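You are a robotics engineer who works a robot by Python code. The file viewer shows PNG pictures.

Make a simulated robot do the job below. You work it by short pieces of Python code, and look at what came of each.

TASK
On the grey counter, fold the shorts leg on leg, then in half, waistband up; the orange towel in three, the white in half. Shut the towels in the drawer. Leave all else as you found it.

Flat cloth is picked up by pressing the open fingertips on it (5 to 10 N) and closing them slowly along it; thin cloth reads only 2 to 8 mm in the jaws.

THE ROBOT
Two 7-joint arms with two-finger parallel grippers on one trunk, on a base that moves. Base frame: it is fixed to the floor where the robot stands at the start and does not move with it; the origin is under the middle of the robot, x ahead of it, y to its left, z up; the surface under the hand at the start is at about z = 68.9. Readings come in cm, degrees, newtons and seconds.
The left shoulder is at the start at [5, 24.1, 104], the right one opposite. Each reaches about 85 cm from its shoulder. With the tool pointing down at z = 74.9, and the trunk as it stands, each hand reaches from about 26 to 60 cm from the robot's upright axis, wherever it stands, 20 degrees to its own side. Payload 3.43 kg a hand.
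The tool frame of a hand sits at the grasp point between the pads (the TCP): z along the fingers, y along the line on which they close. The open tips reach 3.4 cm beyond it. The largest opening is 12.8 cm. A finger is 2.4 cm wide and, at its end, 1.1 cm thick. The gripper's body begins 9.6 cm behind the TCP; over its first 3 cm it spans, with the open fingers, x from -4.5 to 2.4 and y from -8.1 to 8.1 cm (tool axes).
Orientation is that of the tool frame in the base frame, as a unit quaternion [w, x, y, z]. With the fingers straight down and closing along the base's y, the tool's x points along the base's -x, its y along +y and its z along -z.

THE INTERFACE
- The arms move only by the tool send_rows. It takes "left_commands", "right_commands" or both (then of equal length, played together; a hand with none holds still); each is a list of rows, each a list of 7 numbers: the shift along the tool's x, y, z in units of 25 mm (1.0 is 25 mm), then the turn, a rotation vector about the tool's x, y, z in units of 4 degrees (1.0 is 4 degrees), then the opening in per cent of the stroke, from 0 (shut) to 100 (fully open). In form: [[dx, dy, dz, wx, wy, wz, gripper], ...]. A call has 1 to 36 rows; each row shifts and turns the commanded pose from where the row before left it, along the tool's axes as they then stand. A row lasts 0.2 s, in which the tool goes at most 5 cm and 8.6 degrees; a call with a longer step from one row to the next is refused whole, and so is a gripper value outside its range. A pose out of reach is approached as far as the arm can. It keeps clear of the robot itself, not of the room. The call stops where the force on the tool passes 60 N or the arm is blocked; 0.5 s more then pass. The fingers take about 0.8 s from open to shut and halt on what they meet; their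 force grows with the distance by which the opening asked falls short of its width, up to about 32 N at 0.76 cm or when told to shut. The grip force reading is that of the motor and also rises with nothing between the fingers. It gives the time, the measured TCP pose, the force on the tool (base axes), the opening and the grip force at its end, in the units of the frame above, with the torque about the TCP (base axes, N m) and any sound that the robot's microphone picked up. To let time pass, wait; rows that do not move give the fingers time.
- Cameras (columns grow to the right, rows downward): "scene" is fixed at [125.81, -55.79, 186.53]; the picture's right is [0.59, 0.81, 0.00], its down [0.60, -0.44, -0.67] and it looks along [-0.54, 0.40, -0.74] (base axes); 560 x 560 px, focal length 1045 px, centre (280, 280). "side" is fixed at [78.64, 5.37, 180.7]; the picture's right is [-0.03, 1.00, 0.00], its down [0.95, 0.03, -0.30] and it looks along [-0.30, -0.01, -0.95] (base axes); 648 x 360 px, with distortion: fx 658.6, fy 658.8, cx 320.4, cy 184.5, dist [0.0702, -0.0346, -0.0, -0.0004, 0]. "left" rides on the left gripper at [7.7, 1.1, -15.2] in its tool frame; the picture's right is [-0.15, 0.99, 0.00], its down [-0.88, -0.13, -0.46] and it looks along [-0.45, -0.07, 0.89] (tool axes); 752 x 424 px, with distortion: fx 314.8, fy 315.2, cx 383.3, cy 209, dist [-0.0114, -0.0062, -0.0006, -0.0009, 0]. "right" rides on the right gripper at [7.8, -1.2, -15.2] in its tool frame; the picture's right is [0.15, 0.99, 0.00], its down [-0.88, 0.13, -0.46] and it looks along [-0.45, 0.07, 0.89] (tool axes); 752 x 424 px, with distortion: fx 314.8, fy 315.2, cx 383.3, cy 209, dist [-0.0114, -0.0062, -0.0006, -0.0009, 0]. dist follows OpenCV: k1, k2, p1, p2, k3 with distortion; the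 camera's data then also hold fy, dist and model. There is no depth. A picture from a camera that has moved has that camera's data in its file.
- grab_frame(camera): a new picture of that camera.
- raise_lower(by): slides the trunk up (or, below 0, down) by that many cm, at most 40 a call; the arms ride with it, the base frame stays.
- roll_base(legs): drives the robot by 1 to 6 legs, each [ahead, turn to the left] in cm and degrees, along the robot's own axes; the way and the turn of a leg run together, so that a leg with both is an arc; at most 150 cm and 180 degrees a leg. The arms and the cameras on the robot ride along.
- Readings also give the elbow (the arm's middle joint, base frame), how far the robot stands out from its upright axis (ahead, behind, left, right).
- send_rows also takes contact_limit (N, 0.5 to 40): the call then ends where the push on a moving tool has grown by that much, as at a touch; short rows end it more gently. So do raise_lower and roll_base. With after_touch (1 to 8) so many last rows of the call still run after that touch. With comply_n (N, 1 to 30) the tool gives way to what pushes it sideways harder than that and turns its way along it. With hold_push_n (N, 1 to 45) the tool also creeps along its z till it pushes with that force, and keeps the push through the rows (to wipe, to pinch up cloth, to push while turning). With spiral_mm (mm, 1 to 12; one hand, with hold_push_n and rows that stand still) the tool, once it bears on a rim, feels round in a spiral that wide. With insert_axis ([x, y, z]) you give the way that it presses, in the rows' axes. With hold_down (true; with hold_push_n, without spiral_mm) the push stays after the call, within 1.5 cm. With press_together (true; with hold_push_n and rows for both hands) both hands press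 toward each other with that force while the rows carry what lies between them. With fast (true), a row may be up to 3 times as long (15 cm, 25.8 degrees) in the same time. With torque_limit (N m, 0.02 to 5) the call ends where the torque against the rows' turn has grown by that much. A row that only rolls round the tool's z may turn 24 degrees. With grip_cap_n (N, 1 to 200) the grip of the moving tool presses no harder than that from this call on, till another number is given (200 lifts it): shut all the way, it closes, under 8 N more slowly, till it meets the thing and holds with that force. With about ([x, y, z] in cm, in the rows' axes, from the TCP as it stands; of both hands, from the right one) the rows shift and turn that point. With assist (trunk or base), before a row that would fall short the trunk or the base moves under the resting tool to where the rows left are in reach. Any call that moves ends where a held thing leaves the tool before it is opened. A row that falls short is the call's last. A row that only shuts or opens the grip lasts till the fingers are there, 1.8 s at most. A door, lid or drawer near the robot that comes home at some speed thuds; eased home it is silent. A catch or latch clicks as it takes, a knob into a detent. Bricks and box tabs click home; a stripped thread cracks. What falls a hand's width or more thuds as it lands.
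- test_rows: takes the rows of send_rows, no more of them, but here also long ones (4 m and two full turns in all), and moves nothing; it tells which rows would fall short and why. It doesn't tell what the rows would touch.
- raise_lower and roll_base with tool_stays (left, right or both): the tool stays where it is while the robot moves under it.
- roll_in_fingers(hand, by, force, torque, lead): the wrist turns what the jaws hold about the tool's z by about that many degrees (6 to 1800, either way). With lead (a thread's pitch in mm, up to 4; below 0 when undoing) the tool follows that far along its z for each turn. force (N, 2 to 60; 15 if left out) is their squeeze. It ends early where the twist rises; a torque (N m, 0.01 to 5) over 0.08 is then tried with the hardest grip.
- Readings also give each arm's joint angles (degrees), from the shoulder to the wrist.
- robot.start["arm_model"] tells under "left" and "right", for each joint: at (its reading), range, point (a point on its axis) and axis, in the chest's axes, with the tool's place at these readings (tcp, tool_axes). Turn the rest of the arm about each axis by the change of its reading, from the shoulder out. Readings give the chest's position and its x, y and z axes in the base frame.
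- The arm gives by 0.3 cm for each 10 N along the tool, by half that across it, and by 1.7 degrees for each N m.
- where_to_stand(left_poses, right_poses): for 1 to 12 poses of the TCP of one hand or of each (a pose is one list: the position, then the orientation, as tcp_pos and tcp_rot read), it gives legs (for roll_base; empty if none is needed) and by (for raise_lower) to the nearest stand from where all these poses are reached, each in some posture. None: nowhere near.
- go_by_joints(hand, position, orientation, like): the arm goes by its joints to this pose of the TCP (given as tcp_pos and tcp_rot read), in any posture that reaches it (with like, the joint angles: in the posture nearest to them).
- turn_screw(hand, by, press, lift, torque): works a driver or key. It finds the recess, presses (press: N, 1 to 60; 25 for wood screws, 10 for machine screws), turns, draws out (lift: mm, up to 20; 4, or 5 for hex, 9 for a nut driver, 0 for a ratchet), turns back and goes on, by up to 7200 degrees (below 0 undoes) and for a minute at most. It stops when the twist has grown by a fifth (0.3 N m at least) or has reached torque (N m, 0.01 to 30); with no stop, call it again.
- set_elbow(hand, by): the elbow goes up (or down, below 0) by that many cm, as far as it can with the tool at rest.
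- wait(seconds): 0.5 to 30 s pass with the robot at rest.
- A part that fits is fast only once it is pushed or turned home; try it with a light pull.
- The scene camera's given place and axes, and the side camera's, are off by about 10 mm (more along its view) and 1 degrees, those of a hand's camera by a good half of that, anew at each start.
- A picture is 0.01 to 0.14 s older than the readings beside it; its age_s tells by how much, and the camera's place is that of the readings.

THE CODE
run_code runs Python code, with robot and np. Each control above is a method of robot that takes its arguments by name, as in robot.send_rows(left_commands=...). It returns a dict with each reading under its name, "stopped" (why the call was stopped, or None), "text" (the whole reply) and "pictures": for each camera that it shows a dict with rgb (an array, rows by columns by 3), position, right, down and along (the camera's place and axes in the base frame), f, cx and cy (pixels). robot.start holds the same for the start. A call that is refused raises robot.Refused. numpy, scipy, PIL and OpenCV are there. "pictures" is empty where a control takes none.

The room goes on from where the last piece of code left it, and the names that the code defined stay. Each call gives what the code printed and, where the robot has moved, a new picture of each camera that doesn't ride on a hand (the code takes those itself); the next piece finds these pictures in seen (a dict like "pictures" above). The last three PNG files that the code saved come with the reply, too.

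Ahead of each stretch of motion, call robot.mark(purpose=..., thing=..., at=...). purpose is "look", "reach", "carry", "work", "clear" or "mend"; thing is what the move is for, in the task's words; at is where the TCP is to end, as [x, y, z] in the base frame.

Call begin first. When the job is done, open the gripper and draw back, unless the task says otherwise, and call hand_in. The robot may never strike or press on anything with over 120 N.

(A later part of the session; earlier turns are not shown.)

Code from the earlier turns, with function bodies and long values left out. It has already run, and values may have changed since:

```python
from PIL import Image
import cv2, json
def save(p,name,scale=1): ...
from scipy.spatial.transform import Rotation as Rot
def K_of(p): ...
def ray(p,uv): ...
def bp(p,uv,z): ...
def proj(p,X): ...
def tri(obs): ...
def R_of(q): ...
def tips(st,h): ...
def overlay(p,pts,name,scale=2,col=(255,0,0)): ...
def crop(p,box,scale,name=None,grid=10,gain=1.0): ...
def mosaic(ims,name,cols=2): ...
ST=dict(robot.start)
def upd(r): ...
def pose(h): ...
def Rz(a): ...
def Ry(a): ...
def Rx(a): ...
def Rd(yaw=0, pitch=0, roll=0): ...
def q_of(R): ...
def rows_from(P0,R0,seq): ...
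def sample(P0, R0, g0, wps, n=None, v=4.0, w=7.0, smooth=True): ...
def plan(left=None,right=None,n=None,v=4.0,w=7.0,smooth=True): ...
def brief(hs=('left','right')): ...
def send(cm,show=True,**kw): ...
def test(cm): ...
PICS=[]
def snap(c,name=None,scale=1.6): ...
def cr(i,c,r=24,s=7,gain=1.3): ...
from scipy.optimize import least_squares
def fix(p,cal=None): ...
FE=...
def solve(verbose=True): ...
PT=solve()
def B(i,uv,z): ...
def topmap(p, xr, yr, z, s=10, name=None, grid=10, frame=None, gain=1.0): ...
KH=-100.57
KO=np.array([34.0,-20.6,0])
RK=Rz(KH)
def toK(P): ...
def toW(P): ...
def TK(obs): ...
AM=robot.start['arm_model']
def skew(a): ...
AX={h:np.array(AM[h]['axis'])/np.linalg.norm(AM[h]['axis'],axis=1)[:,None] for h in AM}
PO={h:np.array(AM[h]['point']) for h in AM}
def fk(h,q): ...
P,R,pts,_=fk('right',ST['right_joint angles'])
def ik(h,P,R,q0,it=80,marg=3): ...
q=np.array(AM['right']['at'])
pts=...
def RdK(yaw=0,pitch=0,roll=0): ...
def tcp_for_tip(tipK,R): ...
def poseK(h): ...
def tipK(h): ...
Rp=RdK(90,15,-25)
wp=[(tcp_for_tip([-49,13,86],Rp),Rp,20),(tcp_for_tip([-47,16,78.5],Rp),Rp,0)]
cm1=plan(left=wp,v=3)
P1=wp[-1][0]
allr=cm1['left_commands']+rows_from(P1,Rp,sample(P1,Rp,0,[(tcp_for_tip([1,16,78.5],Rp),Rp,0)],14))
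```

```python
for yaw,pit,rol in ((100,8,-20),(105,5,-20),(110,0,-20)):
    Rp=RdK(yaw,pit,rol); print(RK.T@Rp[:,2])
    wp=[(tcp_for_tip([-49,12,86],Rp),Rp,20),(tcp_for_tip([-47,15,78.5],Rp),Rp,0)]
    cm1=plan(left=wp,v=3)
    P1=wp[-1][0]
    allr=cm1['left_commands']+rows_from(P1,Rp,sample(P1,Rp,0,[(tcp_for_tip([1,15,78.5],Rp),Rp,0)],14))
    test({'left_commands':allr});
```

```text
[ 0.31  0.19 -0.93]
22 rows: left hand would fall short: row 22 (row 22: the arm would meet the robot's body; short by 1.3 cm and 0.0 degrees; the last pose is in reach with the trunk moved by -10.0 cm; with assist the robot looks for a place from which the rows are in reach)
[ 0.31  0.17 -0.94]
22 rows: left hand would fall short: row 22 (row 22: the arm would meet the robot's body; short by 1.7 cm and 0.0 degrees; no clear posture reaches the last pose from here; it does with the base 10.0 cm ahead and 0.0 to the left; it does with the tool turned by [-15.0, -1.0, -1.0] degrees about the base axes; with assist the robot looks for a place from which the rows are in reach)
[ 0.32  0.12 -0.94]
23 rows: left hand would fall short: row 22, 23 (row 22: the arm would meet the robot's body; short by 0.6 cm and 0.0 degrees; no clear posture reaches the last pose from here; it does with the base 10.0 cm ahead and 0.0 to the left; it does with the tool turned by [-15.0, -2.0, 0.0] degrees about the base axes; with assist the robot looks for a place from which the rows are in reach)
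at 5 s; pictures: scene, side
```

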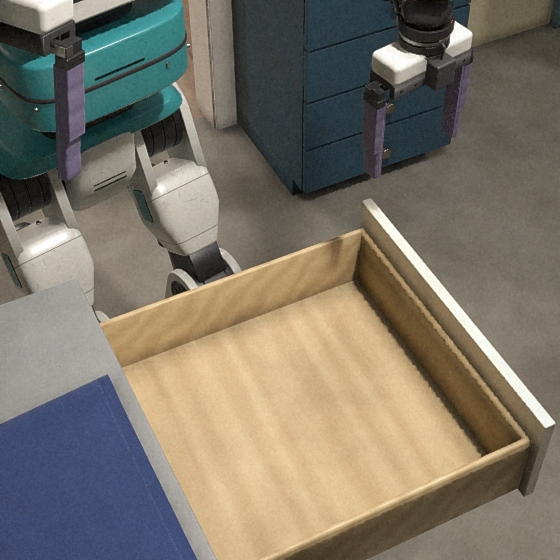

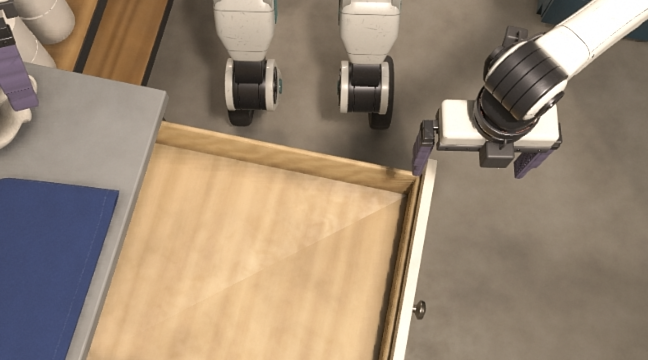

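```python
Rp=RdK(100,8,-20);Rp2=RdK(100,8,-36)
wp=[(tcp_for_tip([-49,12,86],Rp),Rp,20),(tcp_for_tip([-47,15,78.5],Rp),Rp,0)]
cm1=plan(left=wp,v=3)
P1=wp[-1][0]
allr=cm1['left_commands']+rows_from(P1,Rp,sample(P1,Rp,0,[(tcp_for_tip([-4,15,78.5],Rp2),Rp2,0),(tcp_for_tip([3,15,78.5],Rp2),Rp2,0)],16))
r=robot.test_rows(left_commands=allr);print(r['text'],r.keys())
```

```text
every row is in reach dict_keys(['stopped', 'text', 'every row is in reach', 'pictures'])
at 5 s; pictures: scene, side
```

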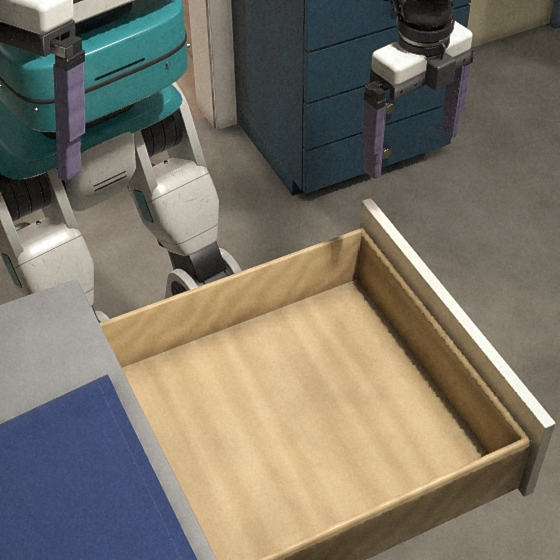

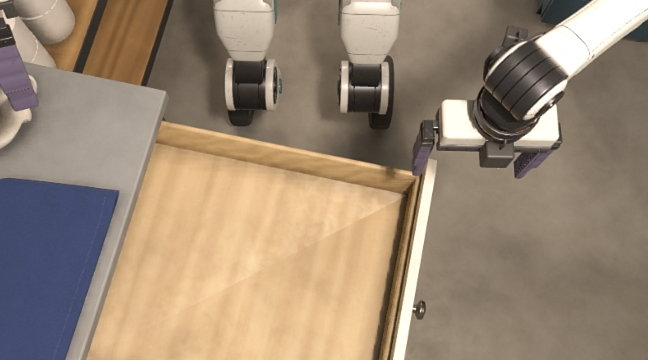

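```python
robot.mark(purpose='reach',thing='drawer',at=list(map(float,P1)))
cm1=plan(left=wp,v=2.5)
for r_ in cm1['left_commands']: r_[6]=0.
send(cm1); print(tipK('left'))
P2=tcp_for_tip([-6,15,78.5],Rp2)
robot.mark(purpose='work',thing='drawer',at=list(map(float,tcp_for_tip([-0.5,15,78.5],Rp2))))
send(plan(left=[(P2,Rp2,0)],v=2.2)); print(tipK('left'))
snap('left','a.png');
```

```text
left P [56.92 23.97 81.62] z [ 0.13 -0.34 -0.93] y [ 0.05  0.94 -0.34] F [-2.0, 1.1, 0.5] w 0.0 gf 24.7 elb [27.0, 44.6, 108.4] J [70.1, 45.0, -80.6, 74.1, -86.9, 65.8, -157.3]
t 7.3 base [0.0, -0.18, 0.1] chest [0.0, -0.0, 116.01] stopped None
[-46.95  14.99  78.45]
left P [ 49.32 -15.38  81.33] z [ 0.11 -0.58 -0.8 ] y [ 0.1   0.81 -0.58] F [1.7, 2.8, -0.7] w 0.0 gf 25.1 elb [33.6, 25.2, 103.8] J [66.8, 5.7, -85.9, 72.8, -102.9, 49.3, -120.3]
t 11.9 base [0.0, -0.18, 0.1] chest [0.02, 0.0, 115.91] stopped None
[-6.05 14.83 78.6 ]
pic 11 left
at 12 s; pictures: scene, side, a.png
```

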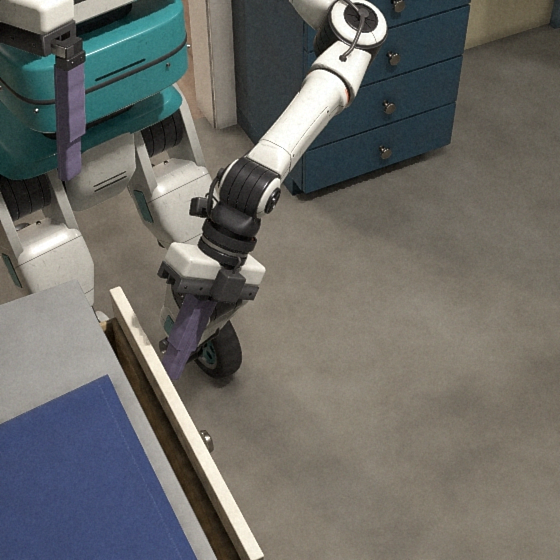

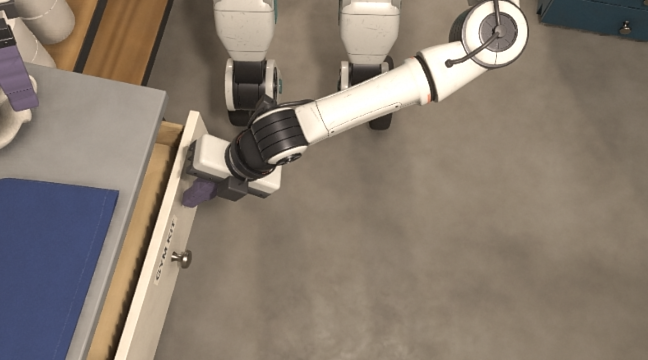

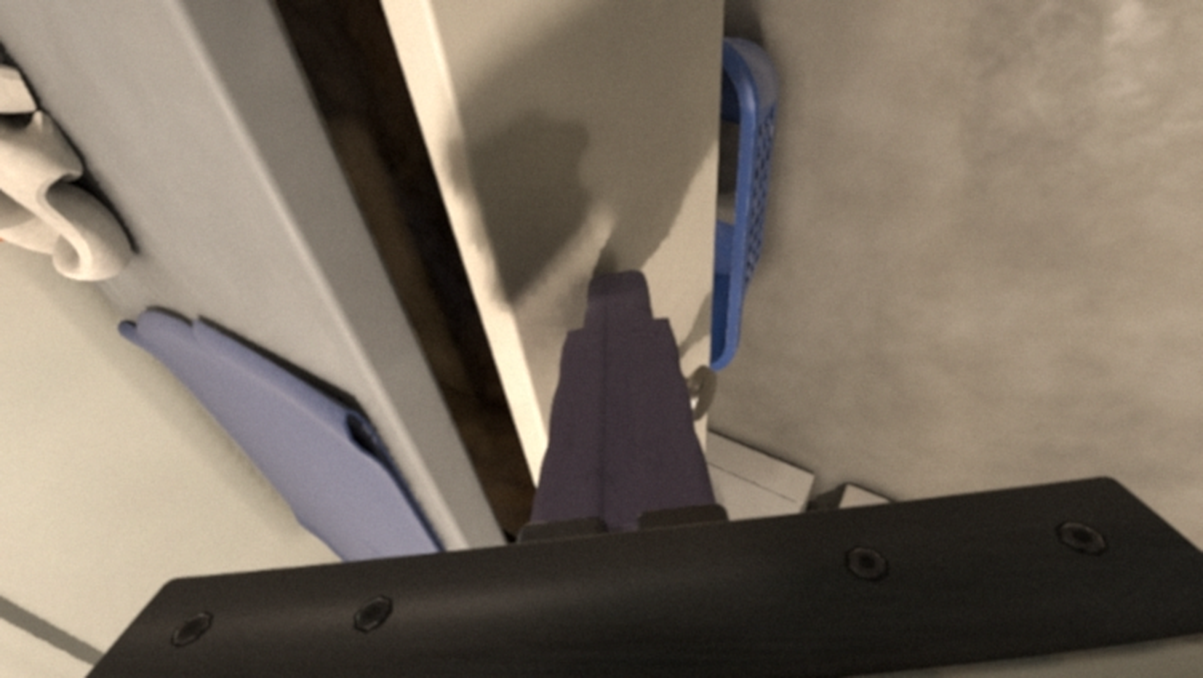

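```python
P3=tcp_for_tip([2.5,15,78.5],Rp2)
r=send(plan(left=[(P3,Rp2,0)],n=14),contact_limit=9); print(tipK('left')); print(r['text'][:300])
snap('left','a.png')
print('cam',toK(fix(PICS[11])['position']))
for z in (0,20,30,40): print(z,[toK(B(11,np.array(uv)/1.6,z)) for uv in ((755,90),(735,355),(778,100),(755,285))])
```

```text
left P [ 48.36 -20.48  81.37] z [ 0.1  -0.59 -0.8 ] y [ 0.09  0.81 -0.58] F [-2.1, 5.3, 1.0] w 0.0 gf 25.0 elb [33.4, 20.5, 103.9] J [66.8, -2.9, -86.6, 65.5, -104.0, 48.5, -118.4]
t 15.0 base [0.0, -0.19, 0.1] chest [-0.01, 0.03, 115.91] stopped stopped in row 10 (left hand): the force on the tool changed by as much as was asked; the commanded pose now lies on the row's line, as far along as the tool got
[-0.84 14.81 78.65]
time_s: 15.0
left_tcp_pos: [48.36, -20.48, 81.37]
left_tcp_rot: [0.064, 0.028, 0.948, -0.31]
left_contact_force: [-2.1, 5.3, 1.0]
left_torque: [0.32, 0.15, 0.1]
left_width: 0.0
left_finger_force: 25.0
left_joint angles: [66.8, -2.9, -86.6, 65.5, -104.0, 48.5, -118.4]
left_elbow: [33.4, 20.5, 103.9]

pic 12 left
cam [-15.31   3.58  91.26]
0 [array([17.71, 28.31,  0.  ]), array([17.25, 90.02,  0.  ]), array([13.48, 29.64,  0.  ]), array([14.09, 68.01,  0.  ])]
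20 [array([10.47, 22.89, 20.  ]), array([10.11, 71.07, 20.  ]), array([ 7.17, 23.93, 20.  ]), array([ 7.65, 53.89, 20.  ])]
30 [array([ 6.85, 20.18, 30.  ]), array([ 6.55, 61.6 , 30.  ]), array([ 4.02, 21.07, 30.  ]), array([ 4.43, 46.83, 30.  ])]
40 [array([ 3.23, 17.47, 40.  ]), array([ 2.98, 52.13, 40.  ]), array([ 0.86, 18.22, 40.  ]), array([ 1.21, 39.77, 40.  ])]
at 15 s; pictures: scene, side, a.png
```

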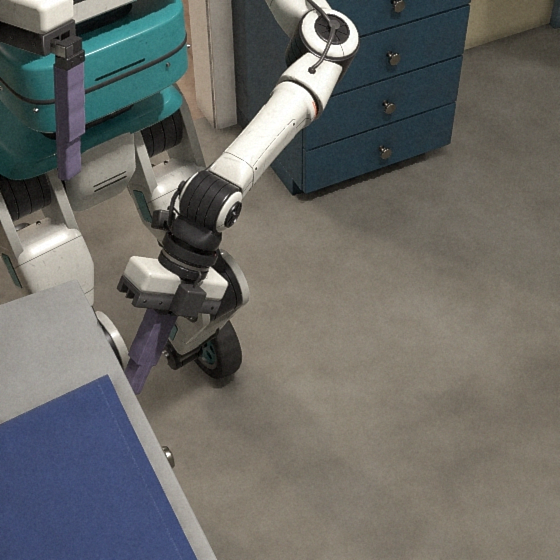

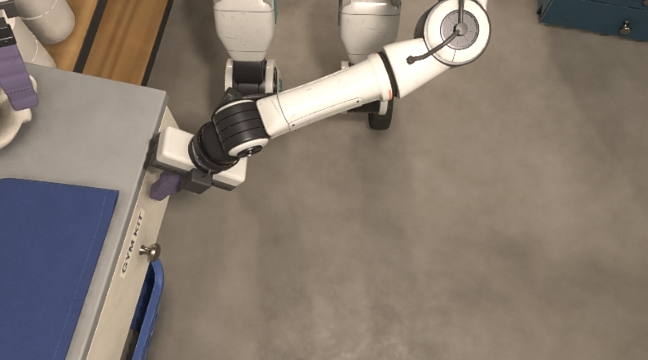

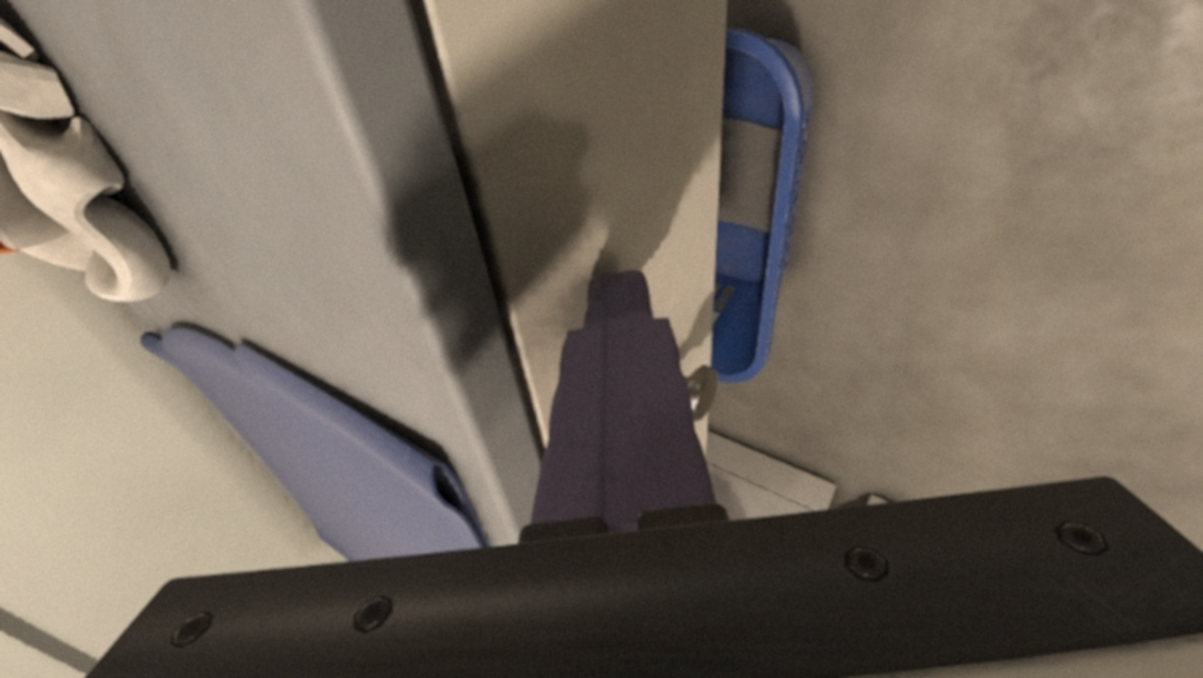

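```python
print('basket rim',[ (z,toK(B(len(PICS)-1,(792/1.6,105/1.6),z)),toK(bp(fix(PICS[10]),(159,275),z))) for z in (20,25,30,35)])
def stanceK():
    x,y,h=ST['robot x, y, heading'];p=toK([x,y,0]);return np.array([p[0],p[1],(h-KH+180)%360-180])
print(stanceK())
def vmap(stance,PK,RKt):
    # a pose in K as seen from a virtual stand -> the same pose relative to the robot as it stands (base frame)
    x,y,h=ST['robot x, y, heading'];A=Rz(h)@Rz(-stance[2])
    return A@(np.array(PK,float)-[stance[0],stance[1],0])+[x,y,0],A@RKt
def vtest(items):
    # items: list of (stance, (PK,RK) or None for left, same for right)
    out={}
    for k,h in ((1,'left'),(2,'right')):
        if all(it[k] is None for it in items): continue
        seq=[];last=pose(h)
        for it in items:
            if it[k] is not None: last=vmap(it[0],*it[k])
            seq.append((*last,50))
        out[h+'_commands']=rows_from(*pose(h),seq)
    r=robot.test_rows(**out);print(r['text']);return r
def Rt(yaw,tdir,tilt):
    # fingers down with that yaw, then leaned by tilt so that the tips point toward the heading tdir (all in K)
    ax=np.array([np.sin(np.radians(tdir)),-np.cos(np.radians(tdir)),0])
    return Rot.from_rotvec(ax*tilt,degrees=True).as_matrix()@Rd(yaw)
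def tp(tip,R): return (np.array(tip,float)-3.4*R[:,2],R)
print(Rt(0,0,30)[:,2],Rd(0,30)[:,2])
s1=(-32,25,35);s2=(-26.4,30.6,55)
items=[(s1,tp([-2,35,100],Rt(80,-55,35)),tp([45,30,110],Rt(20,20,25))),
(s1,tp([2,25,96],Rt(125,-55,42)),tp([47,32,96],Rt(20,20,28))),
(s1,tp([4,20,86.5],Rt(125,-55,42)),tp([48,33,86.5],Rt(20,20,28))),
(s1,tp([4,24,100],Rt(135,-55,40)),tp([48,35,94],Rt(15,22,30))),
(s1,tp([4,35,111],Rt(155,-55,35)),tp([48,41,100],Rt(10,28,40))),
(s1,tp([4,49,115],Rt(180,-55,25)),tp([48,49,102],Rt(0,33,50))),
(s2,tp([4,49,115],Rt(180,-55,25)),tp([48,49,102],Rt(0,33,50))),
(s2,tp([4,65,110],Rt(205,-55,10)),tp([48,58,100],Rt(-8,38,40))),
(s2,tp([4,79,89],Rt(225,-55,0)),tp([48,66,89],Rt(-15,40,35))),
]
vtest(items);
```

```text
basket rim [(20, array([10.89, 24.4 , 20.  ]), array([10.86, 20.79, 20.  ])), (25, array([ 9.41, 22.94, 25.  ]), array([ 9.49, 21.36, 25.  ])), (30, array([ 7.93, 21.48, 30.  ]), array([ 8.12, 21.94, 30.  ])), (35, array([ 6.46, 20.02, 35.  ]), array([ 6.75, 22.51, 35.  ]))]
[-13.83 -37.17 100.67]
[ 0.5   0.   -0.87] [ 0.5   0.   -0.87]
every row is in reach
at 15 s; pictures: scene, side
```

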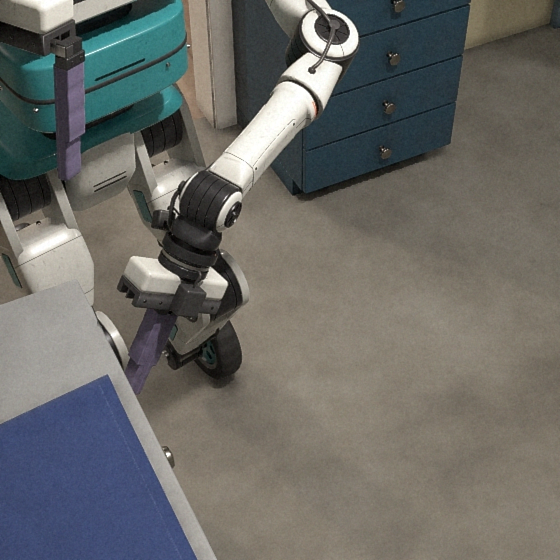

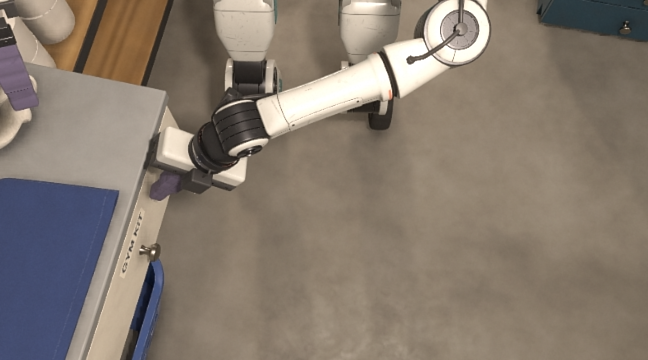

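```python
def sim_legs(s,legs,trace=False):
    x,y,h=s;out=[]
    for d,t in legs:
        for k in range(10):
            hm=np.radians(h+t/20);c=(d/10)*(np.sinc(t/10/360));x+=c*np.cos(hm);y+=c*np.sin(hm);h+=t/10;out.append((x,y,h))
    return np.array(out) if trace else np.array([x,y,h])
s0=stanceK()
def legs1(p): return [[14,32],[p[0],0],[p[1],s1[2]-s0[2]-32]]
sol=least_squares(lambda p:(sim_legs(s0,legs1(p))-s1)[:2],[20,35]);L=legs1(sol.x);print(L,sim_legs(s0,L))
tr=sim_legs(s0,L,True)
print('least distance of the axis to the table',min(np.hypot(max(0,-x),max(0,-y)) for x,y,h in tr))
Pl,Rl=vmap(s1,*tp([-3,44,104],Rt(105,-55,25)));print(Pl)
P,R=pose('left')
cm=plan(left=[(P+RK@[-6,0,3],R,0),(Pl,Rl,50)]);test(cm)
robot.mark(purpose='clear',thing='drawer',at=list(map(float,Pl)))
send(cm)
```

```text
[[14, 32], [np.float64(22.91591181577929), 0], [np.float64(37.54441067507677), np.float64(-97.66999999999996)]] [-32.  25.  35.]
least distance of the axis to the table 31.5484738741756
[ 34.65   0.24 107.08]
16 rows: every row is in reach
left P [ 34.6    0.22 106.98] z [ 0.01 -0.43 -0.9 ] y [-0.94  0.31 -0.15] F [0.1, -1.2, 2.7] w 6.5 gf 0.0 elb [32.5, 38.4, 117.9] J [92.7, 30.8, -67.9, 117.9, -76.6, 84.2, -19.9]
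t 19.0 base [0.0, -0.18, 0.1] chest [0.0, 0.0, 115.91] stopped None
at 19 s; pictures: scene, side
```

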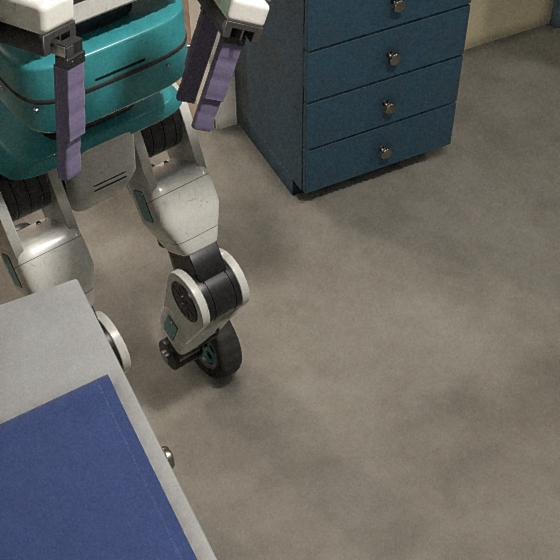

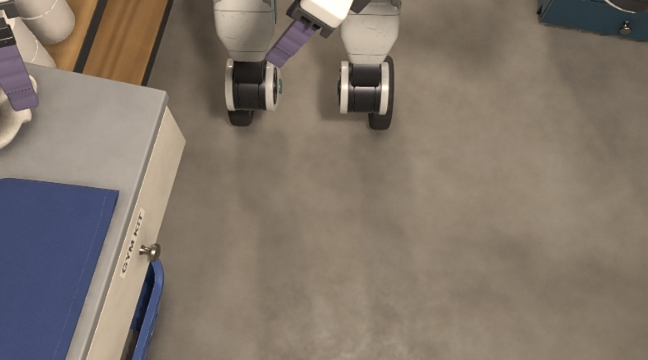

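```python
robot.mark(purpose='reach',thing='shorts',at=list(map(float,toW([-3,44,107]))))
r=upd(robot.roll_base(legs=[[float(a),float(b)] for a,b in L]));brief();print(stanceK(),ST['stands out'])
snap('left','a.png');snap('right','b.png');snap('scene');snap('side');
```

```text
left P [ 78.75 -26.13 106.94] z [-0.39 -0.17 -0.91] y [-0.09  0.98 -0.15] F [-1.1, 0.4, 2.8] w 6.5 gf 0.1 elb [113.1, -9.3, 117.9] J [92.6, 30.7, -68.0, 117.9, -76.7, 84.2, -19.9]
right P [ 56.85 -46.66 122.08] z [-0.14 -0.16 -0.98] y [ 0.74 -0.67  0.  ] F [0.5, -1.7, 1.2] w 12.79 gf 0.0 elb [34.6, -30.0, 135.7] J [142.9, 38.4, -113.3, 84.6, -63.4, 109.2, -75.3]
t 26.7 base [65.22, 5.8, -66.8] chest [65.05, 5.66, 115.9] stopped None
[-31.68  25.85  33.77] [53.0, 28.0, 45.0, 49.0]
pic 13 left
pic 14 right
pic 15 scene
pic 16 side
at 27 s; pictures: scene, side, a.png, b.png
```

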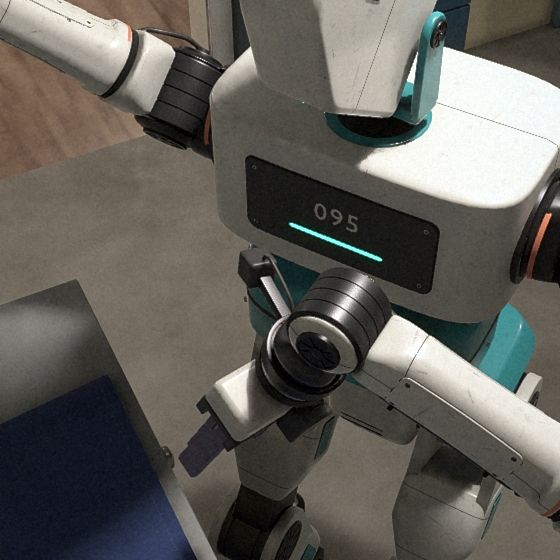

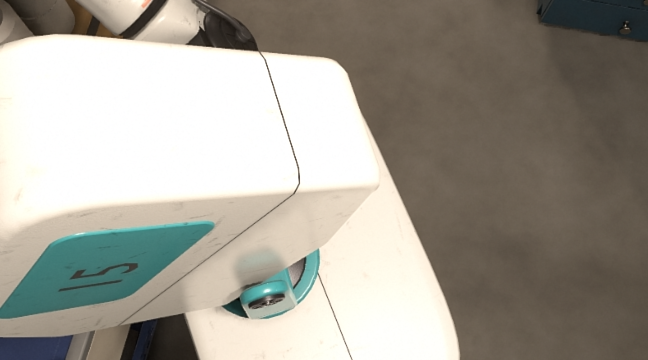

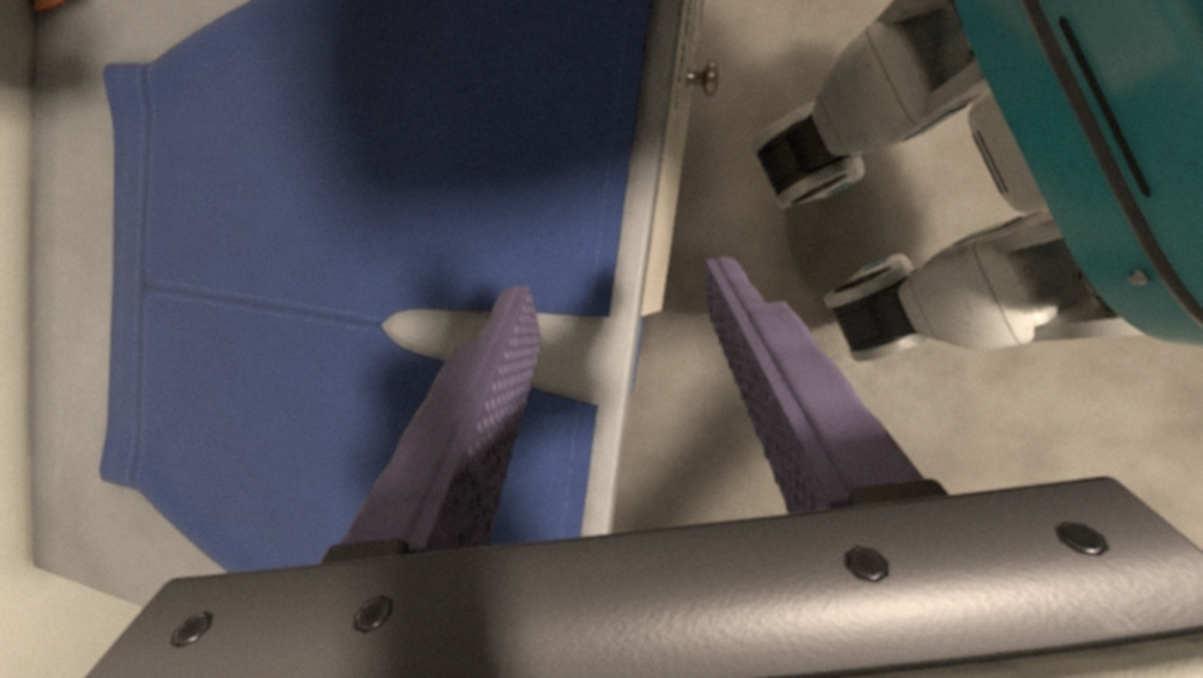

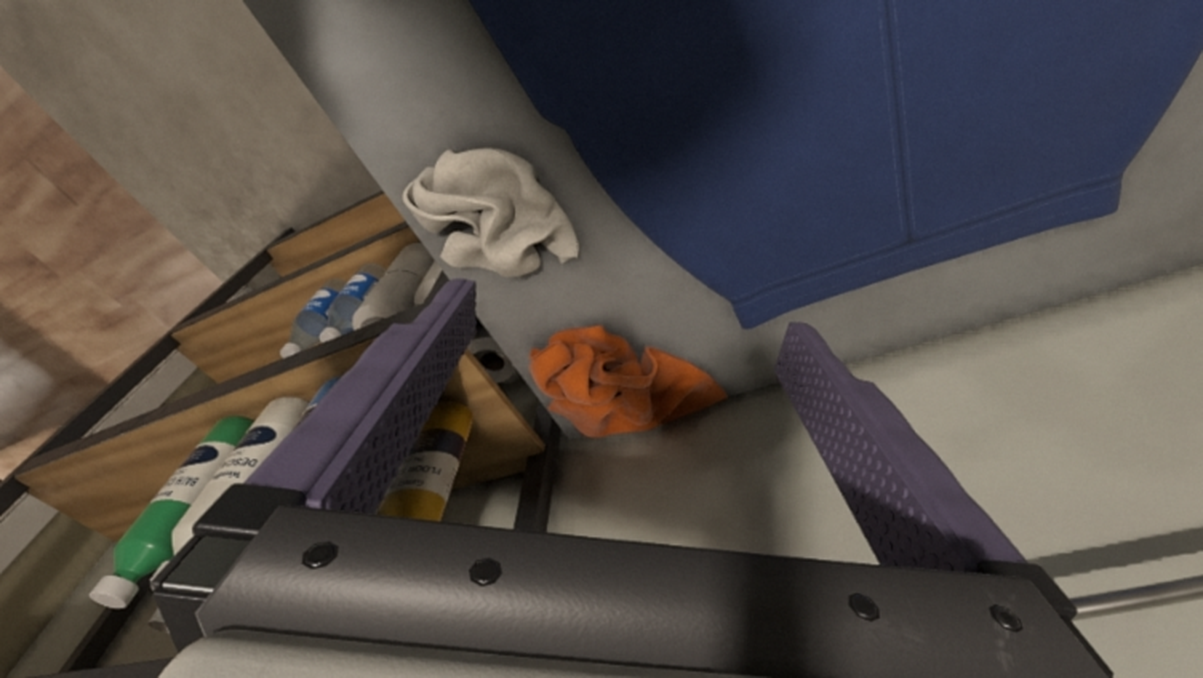

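```python
mosaic([cr(8,(317,269)),cr(13,(66,41)),cr(14,(466,205)),cr(8,(427,332)),
        cr(13,(63,297)),cr(14,(698,131)),cr(8,(467,243)),cr(13,(239,204)),
        cr(13,(381,198)),cr(13,(373,254)),cr(8,(556,205)),cr(13,(443,49))],'a.png',4)
mosaic([cr(8,(389,296)),cr(13,(91,181)),cr(14,(569,150)),cr(14,(350,164)),
        cr(8,(308,195)),cr(14,(351,78)),cr(16,(100,340)),cr(15,(108,376))],'b.png',4)
```

```text
at 27 s; pictures: a.png, b.png
```

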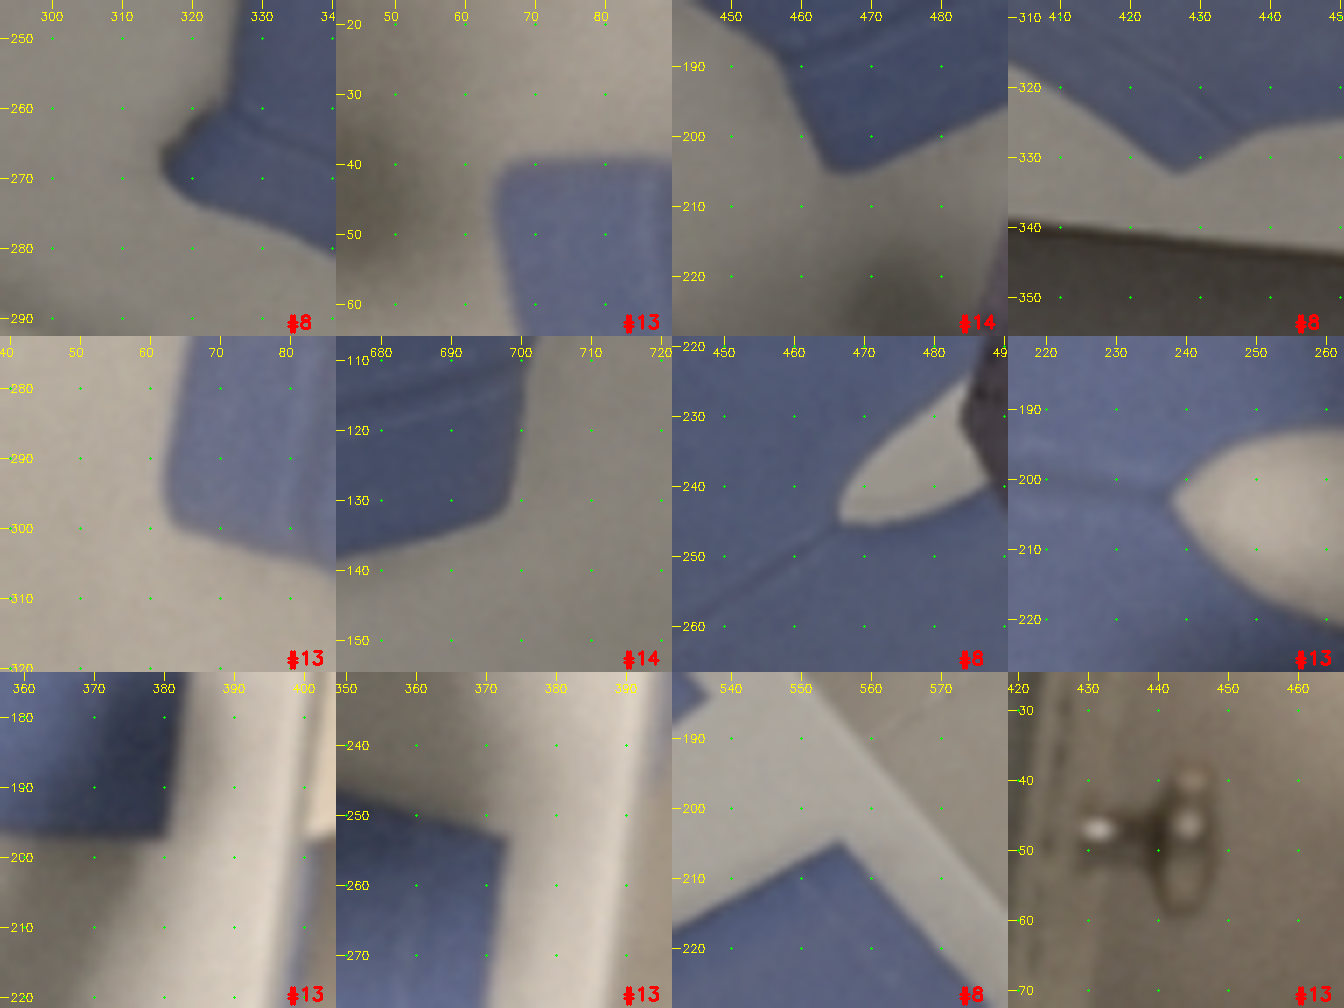

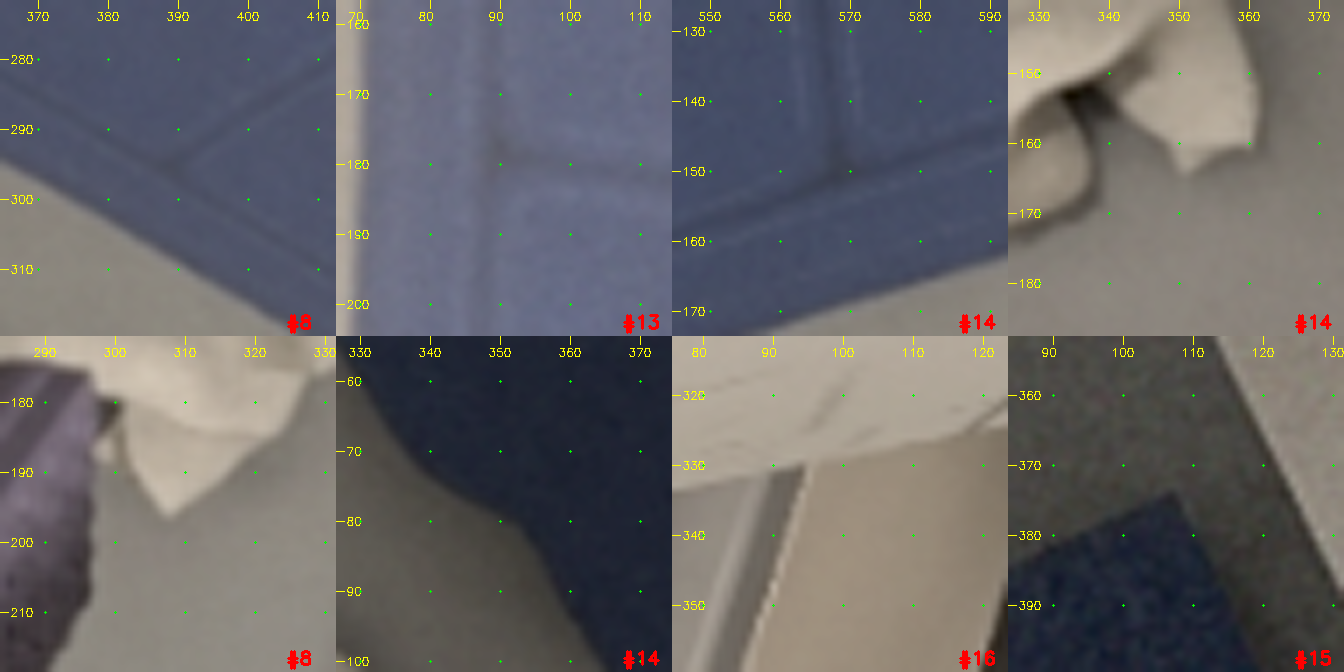

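```python
FE.update({'wR':{8:(316,270),13:(64.5,40),14:(464.5,205.5)},'wL':{8:(427,332.5),13:(62,299.5),14:(698,132)},
'crotch':{8:(466,245),13:(238,202.5)},'S3':{8:(555.5,204.5),13:(373.5,253)},'T':{8:(388,295.5),13:(89,179.5),14:(568.5,150.5)},
'wc':{8:(307.5,196.5),14:(351,164.5)}})
FE['S2'][13]=(380.5,197.5);FE['notch'][14]=(352.5,80.5)
PT=solve()
for n in PT: print(n,toK(PT[n]))
def kmap(p,Xr=(-10,70),Yr=(-10,90),z=86.2,s=10,name=None,grid=10,gain=1.0):
    # X up, Y to the left
    im=topmap(p,(-Yr[1],-Yr[0]),Xr,z,s,None,0,frame=lambda A:toW(np.stack([A[...,1],-A[...,0],A[...,2]],-1)),gain=gain).copy()
    if grid:
        gx=np.arange(np.ceil(Xr[0]/grid)*grid,Xr[1],grid);gy=np.arange(np.ceil(Yr[0]/grid)*grid,Yr[1],grid)
        for X in gx:
            cv2.putText(im,'%g'%X,(2,int((Xr[1]-X)*s)+4),0,0.42,(255,255,0),1)
            for Y in gy: cv2.drawMarker(im,(int(round((Yr[1]-Y)*s)),int(round((Xr[1]-X)*s))),(0,255,0),cv2.MARKER_CROSS,5,1)
        for Y in gy: cv2.putText(im,'%g'%Y,(int((Yr[1]-Y)*s)-8,12),0,0.42,(255,255,0),1)
    if name: Image.fromarray(im).save(name)
    return im
kmap(PICS[13],name='a.png',gain=1.3);kmap(PICS[14],name='b.png',gain=1.3)
def BK(i,uv,z): return toK(B(i,uv,z))
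def onX(i,uv,X):
    p=fix(PICS[i]);o=toK(p['position']);d=ray(p,uv)[0]@RK;return o+d*(X-o[0])/d[0]
for X in (54,57,60): print('rail',X,onX(14,(675,380),X),onX(14,(750,370),X))
print('rail shadow',onX(14,(750,343),62.5))
print('wall',BK(14,(750,165),85.6),BK(13,(20,200),85.6),BK(13,(21,354),85.6))
```

```text
scene [-0.03 -0.76  1.07  0.64  0.39  0.75]
side [-0.64  0.06  0.38  0.11  0.14  0.2 ]
left [-0.38 -0.36  0.82 -0.03  0.43  0.13]
right [-0.56 -1.17 -0.79  0.44 -0.48  0.37]
finger [1.14 0.08 3.4 ] cost 17.220010650965687
('wc', 8, array([-1.52,  0.68]))
('wc', 14, array([ 0.04, -2.44]))
C1 [-0.03  0.01 85.44]
S1 [ 2.   17.59 86.65]
S2 [ 2.05 45.75 86.08]
F1 [-42.29   1.42  82.94]
F2 [-43.85   1.44  82.88]
knob [-46.11  23.59  73.95]
D1 [-42.07   2.64  78.62]
D2 [-40.84   3.28  68.33]
D3 [ 7.2  44.03 68.64]
foot [-133.52    4.91   -0.86]
notch [20.97 20.59 86.3 ]
wR [49.96 30.01 87.32]
wL [49.96 68.77 86.92]
crotch [21.02 49.19 86.  ]
S3 [ 1.99 52.58 86.15]
T [45.91 49.38 86.26]
wc [31.37 15.39 90.45]
rail 54 [ 54.    46.01 120.3 ] [ 54.    52.75 120.57]
rail 57 [ 57.    46.96 119.28] [ 57.    54.17 119.57]
rail 60 [ 60.    47.92 118.25] [ 60.    55.58 118.56]
rail shadow [ 62.5   58.86 114.7 ]
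wall [62.01 79.79 85.6 ] [61.51 54.77 85.6 ] [61.84 81.93 85.6 ]
at 27 s; pictures: a.png, b.png
```

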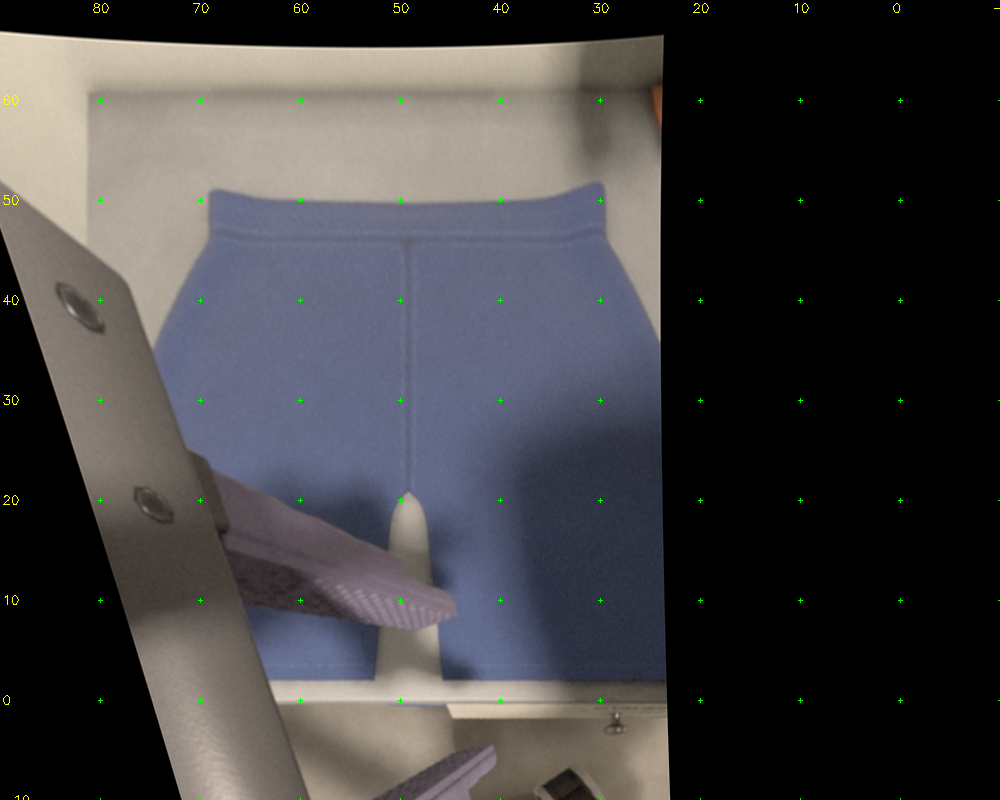

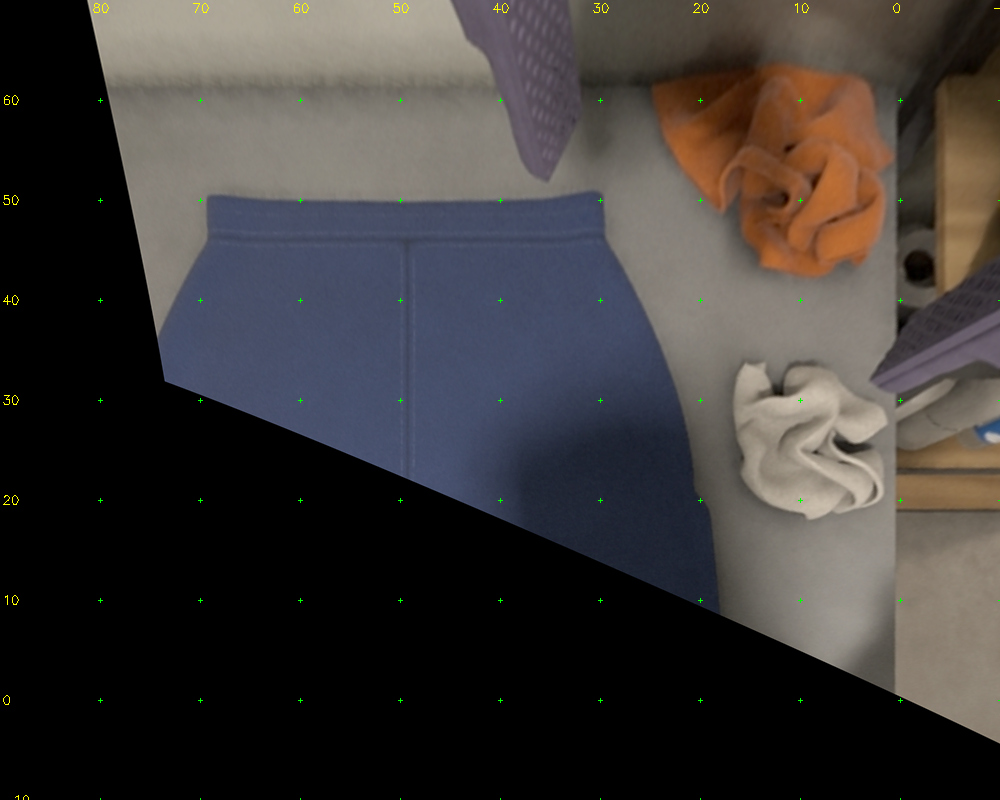

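```python
ZT=85.7
def heel(c,R):
    # TCP (K) so that the lowest edge of the fingertips is at c
    s=0 if abs(R[2,0])<0.02 else np.sign(R[2,0])*min(1,abs(R[2,0])/0.1)
    return np.array(c,float)-3.4*R[:,2]+1.15*s*R[:,0]
def heelK(h):
    P,R=poseK(h);return P-(heel([0,0,0],R))
def W_(PK,R,g=None): return (toW(PK),RK@R,g)
def hw(c,R,g=None): return W_(heel(c,R),R,g)
def uvec(a): return np.array([np.cos(np.radians(a)),np.sin(np.radians(a)),0])
def pct(w): return w/12.8*100
for n,tilt in ((45,40),(55,42),(55,35),(65,45)):
    R=Rt(90+n,n-90,tilt);c=np.array([2,17.6,ZT])+uvec(n)*2.8
    print(n,tilt);test(plan(left=[hw(c+[0,4,10],R),hw(c,R)]))
for yaw,tilt in ((20,25),(15,28),(10,32)):
    R=Rt(yaw,yaw,tilt);c=np.array([48.3,30,ZT])+uvec(yaw+90)*2.7
    print(yaw,tilt);test(plan(right=[hw(c+[-3,-1,10],R),hw(c,R),hw(c+uvec(yaw+90)*3,R)]))
```

```text
45 40
11 rows: every row is in reach
55 42
11 rows: every row is in reach
55 35
11 rows: every row is in reach
65 45
13 rows: left hand would fall short: row 10, 11, 12, 13 (row 10: the arm would meet the robot's body; short by 0.3 cm and 0.0 degrees; no clear posture reaches the last pose from here; it does with the base -10.0 cm ahead and 0.0 to the left; it does with the tool turned by [-4.0, 12.0, -7.0] degrees about the base axes; with assist the robot looks for a place from which the rows are in reach)
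20 25
14 rows: every row is in reach
15 28
14 rows: every row is in reach
10 32
14 rows: every row is in reach
at 27 s; pictures: scene, side
```

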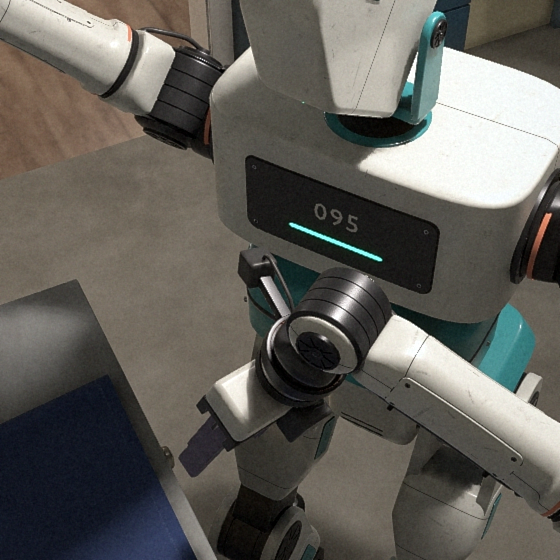

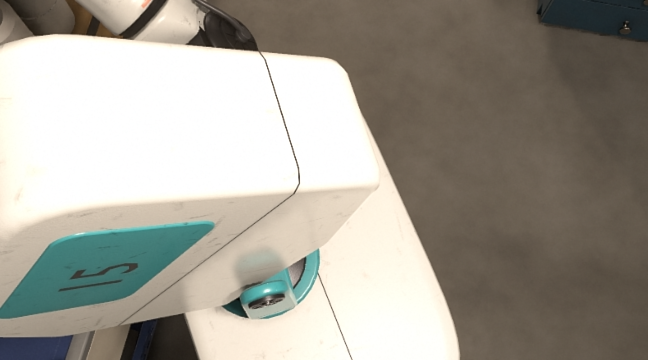

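```python
nL=55;RL=Rt(90+nL,nL-90,38);cL=np.array([2.3,17.6,ZT])+uvec(nL)*2.7
nR=102;RR=Rt(nR-90,nR-90,32);cR=np.array([48.3,30,ZT])+uvec(nR)*2.5
cm=plan(left=[hw(cL+[0,4,9],RL,pct(6.5)),hw(cL+[0,0,2.8],RL,pct(6.5))],right=[hw(cR+[-4,-1,10],RR,pct(6.5)),hw(cR+[0,0,2.8],RR,pct(6.5))],v=3.5)
test(cm)
robot.mark(purpose='reach',thing='shorts',at=list(map(float,hw(cR,RR)[0])))
send(cm);print(heelK('left'),heelK('right'))
snap('left','a.png');snap('right','b.png');
```

```text
14 rows: every row is in reach
left P [ 53.57 -27.09  91.94] z [-0.44 -0.43 -0.79] y [-0.7   0.71  0.01] F [-0.8, 1.9, 0.5] w 6.5 gf 0.1 elb [94.0, -19.8, 110.9] J [80.6, -10.2, -95.4, 111.5, -132.1, 68.3, 60.0]
right P [ 57.19 -72.65  91.92] z [ 0.02 -0.53 -0.85] y [1.   0.03 0.  ] F [0.1, -1.7, 0.3] w 6.5 gf 0.1 elb [37.9, -38.3, 120.3] J [102.3, 38.7, -121.9, 66.1, -98.3, 51.3, -123.6]
t 29.8 base [65.23, 5.79, -66.8] chest [65.06, 5.66, 116.0] stopped None
[ 3.76 19.73 88.55] [47.72 32.52 88.43]
pic 17 left
pic 18 right
at 30 s; pictures: scene, side, a.png, b.png
```

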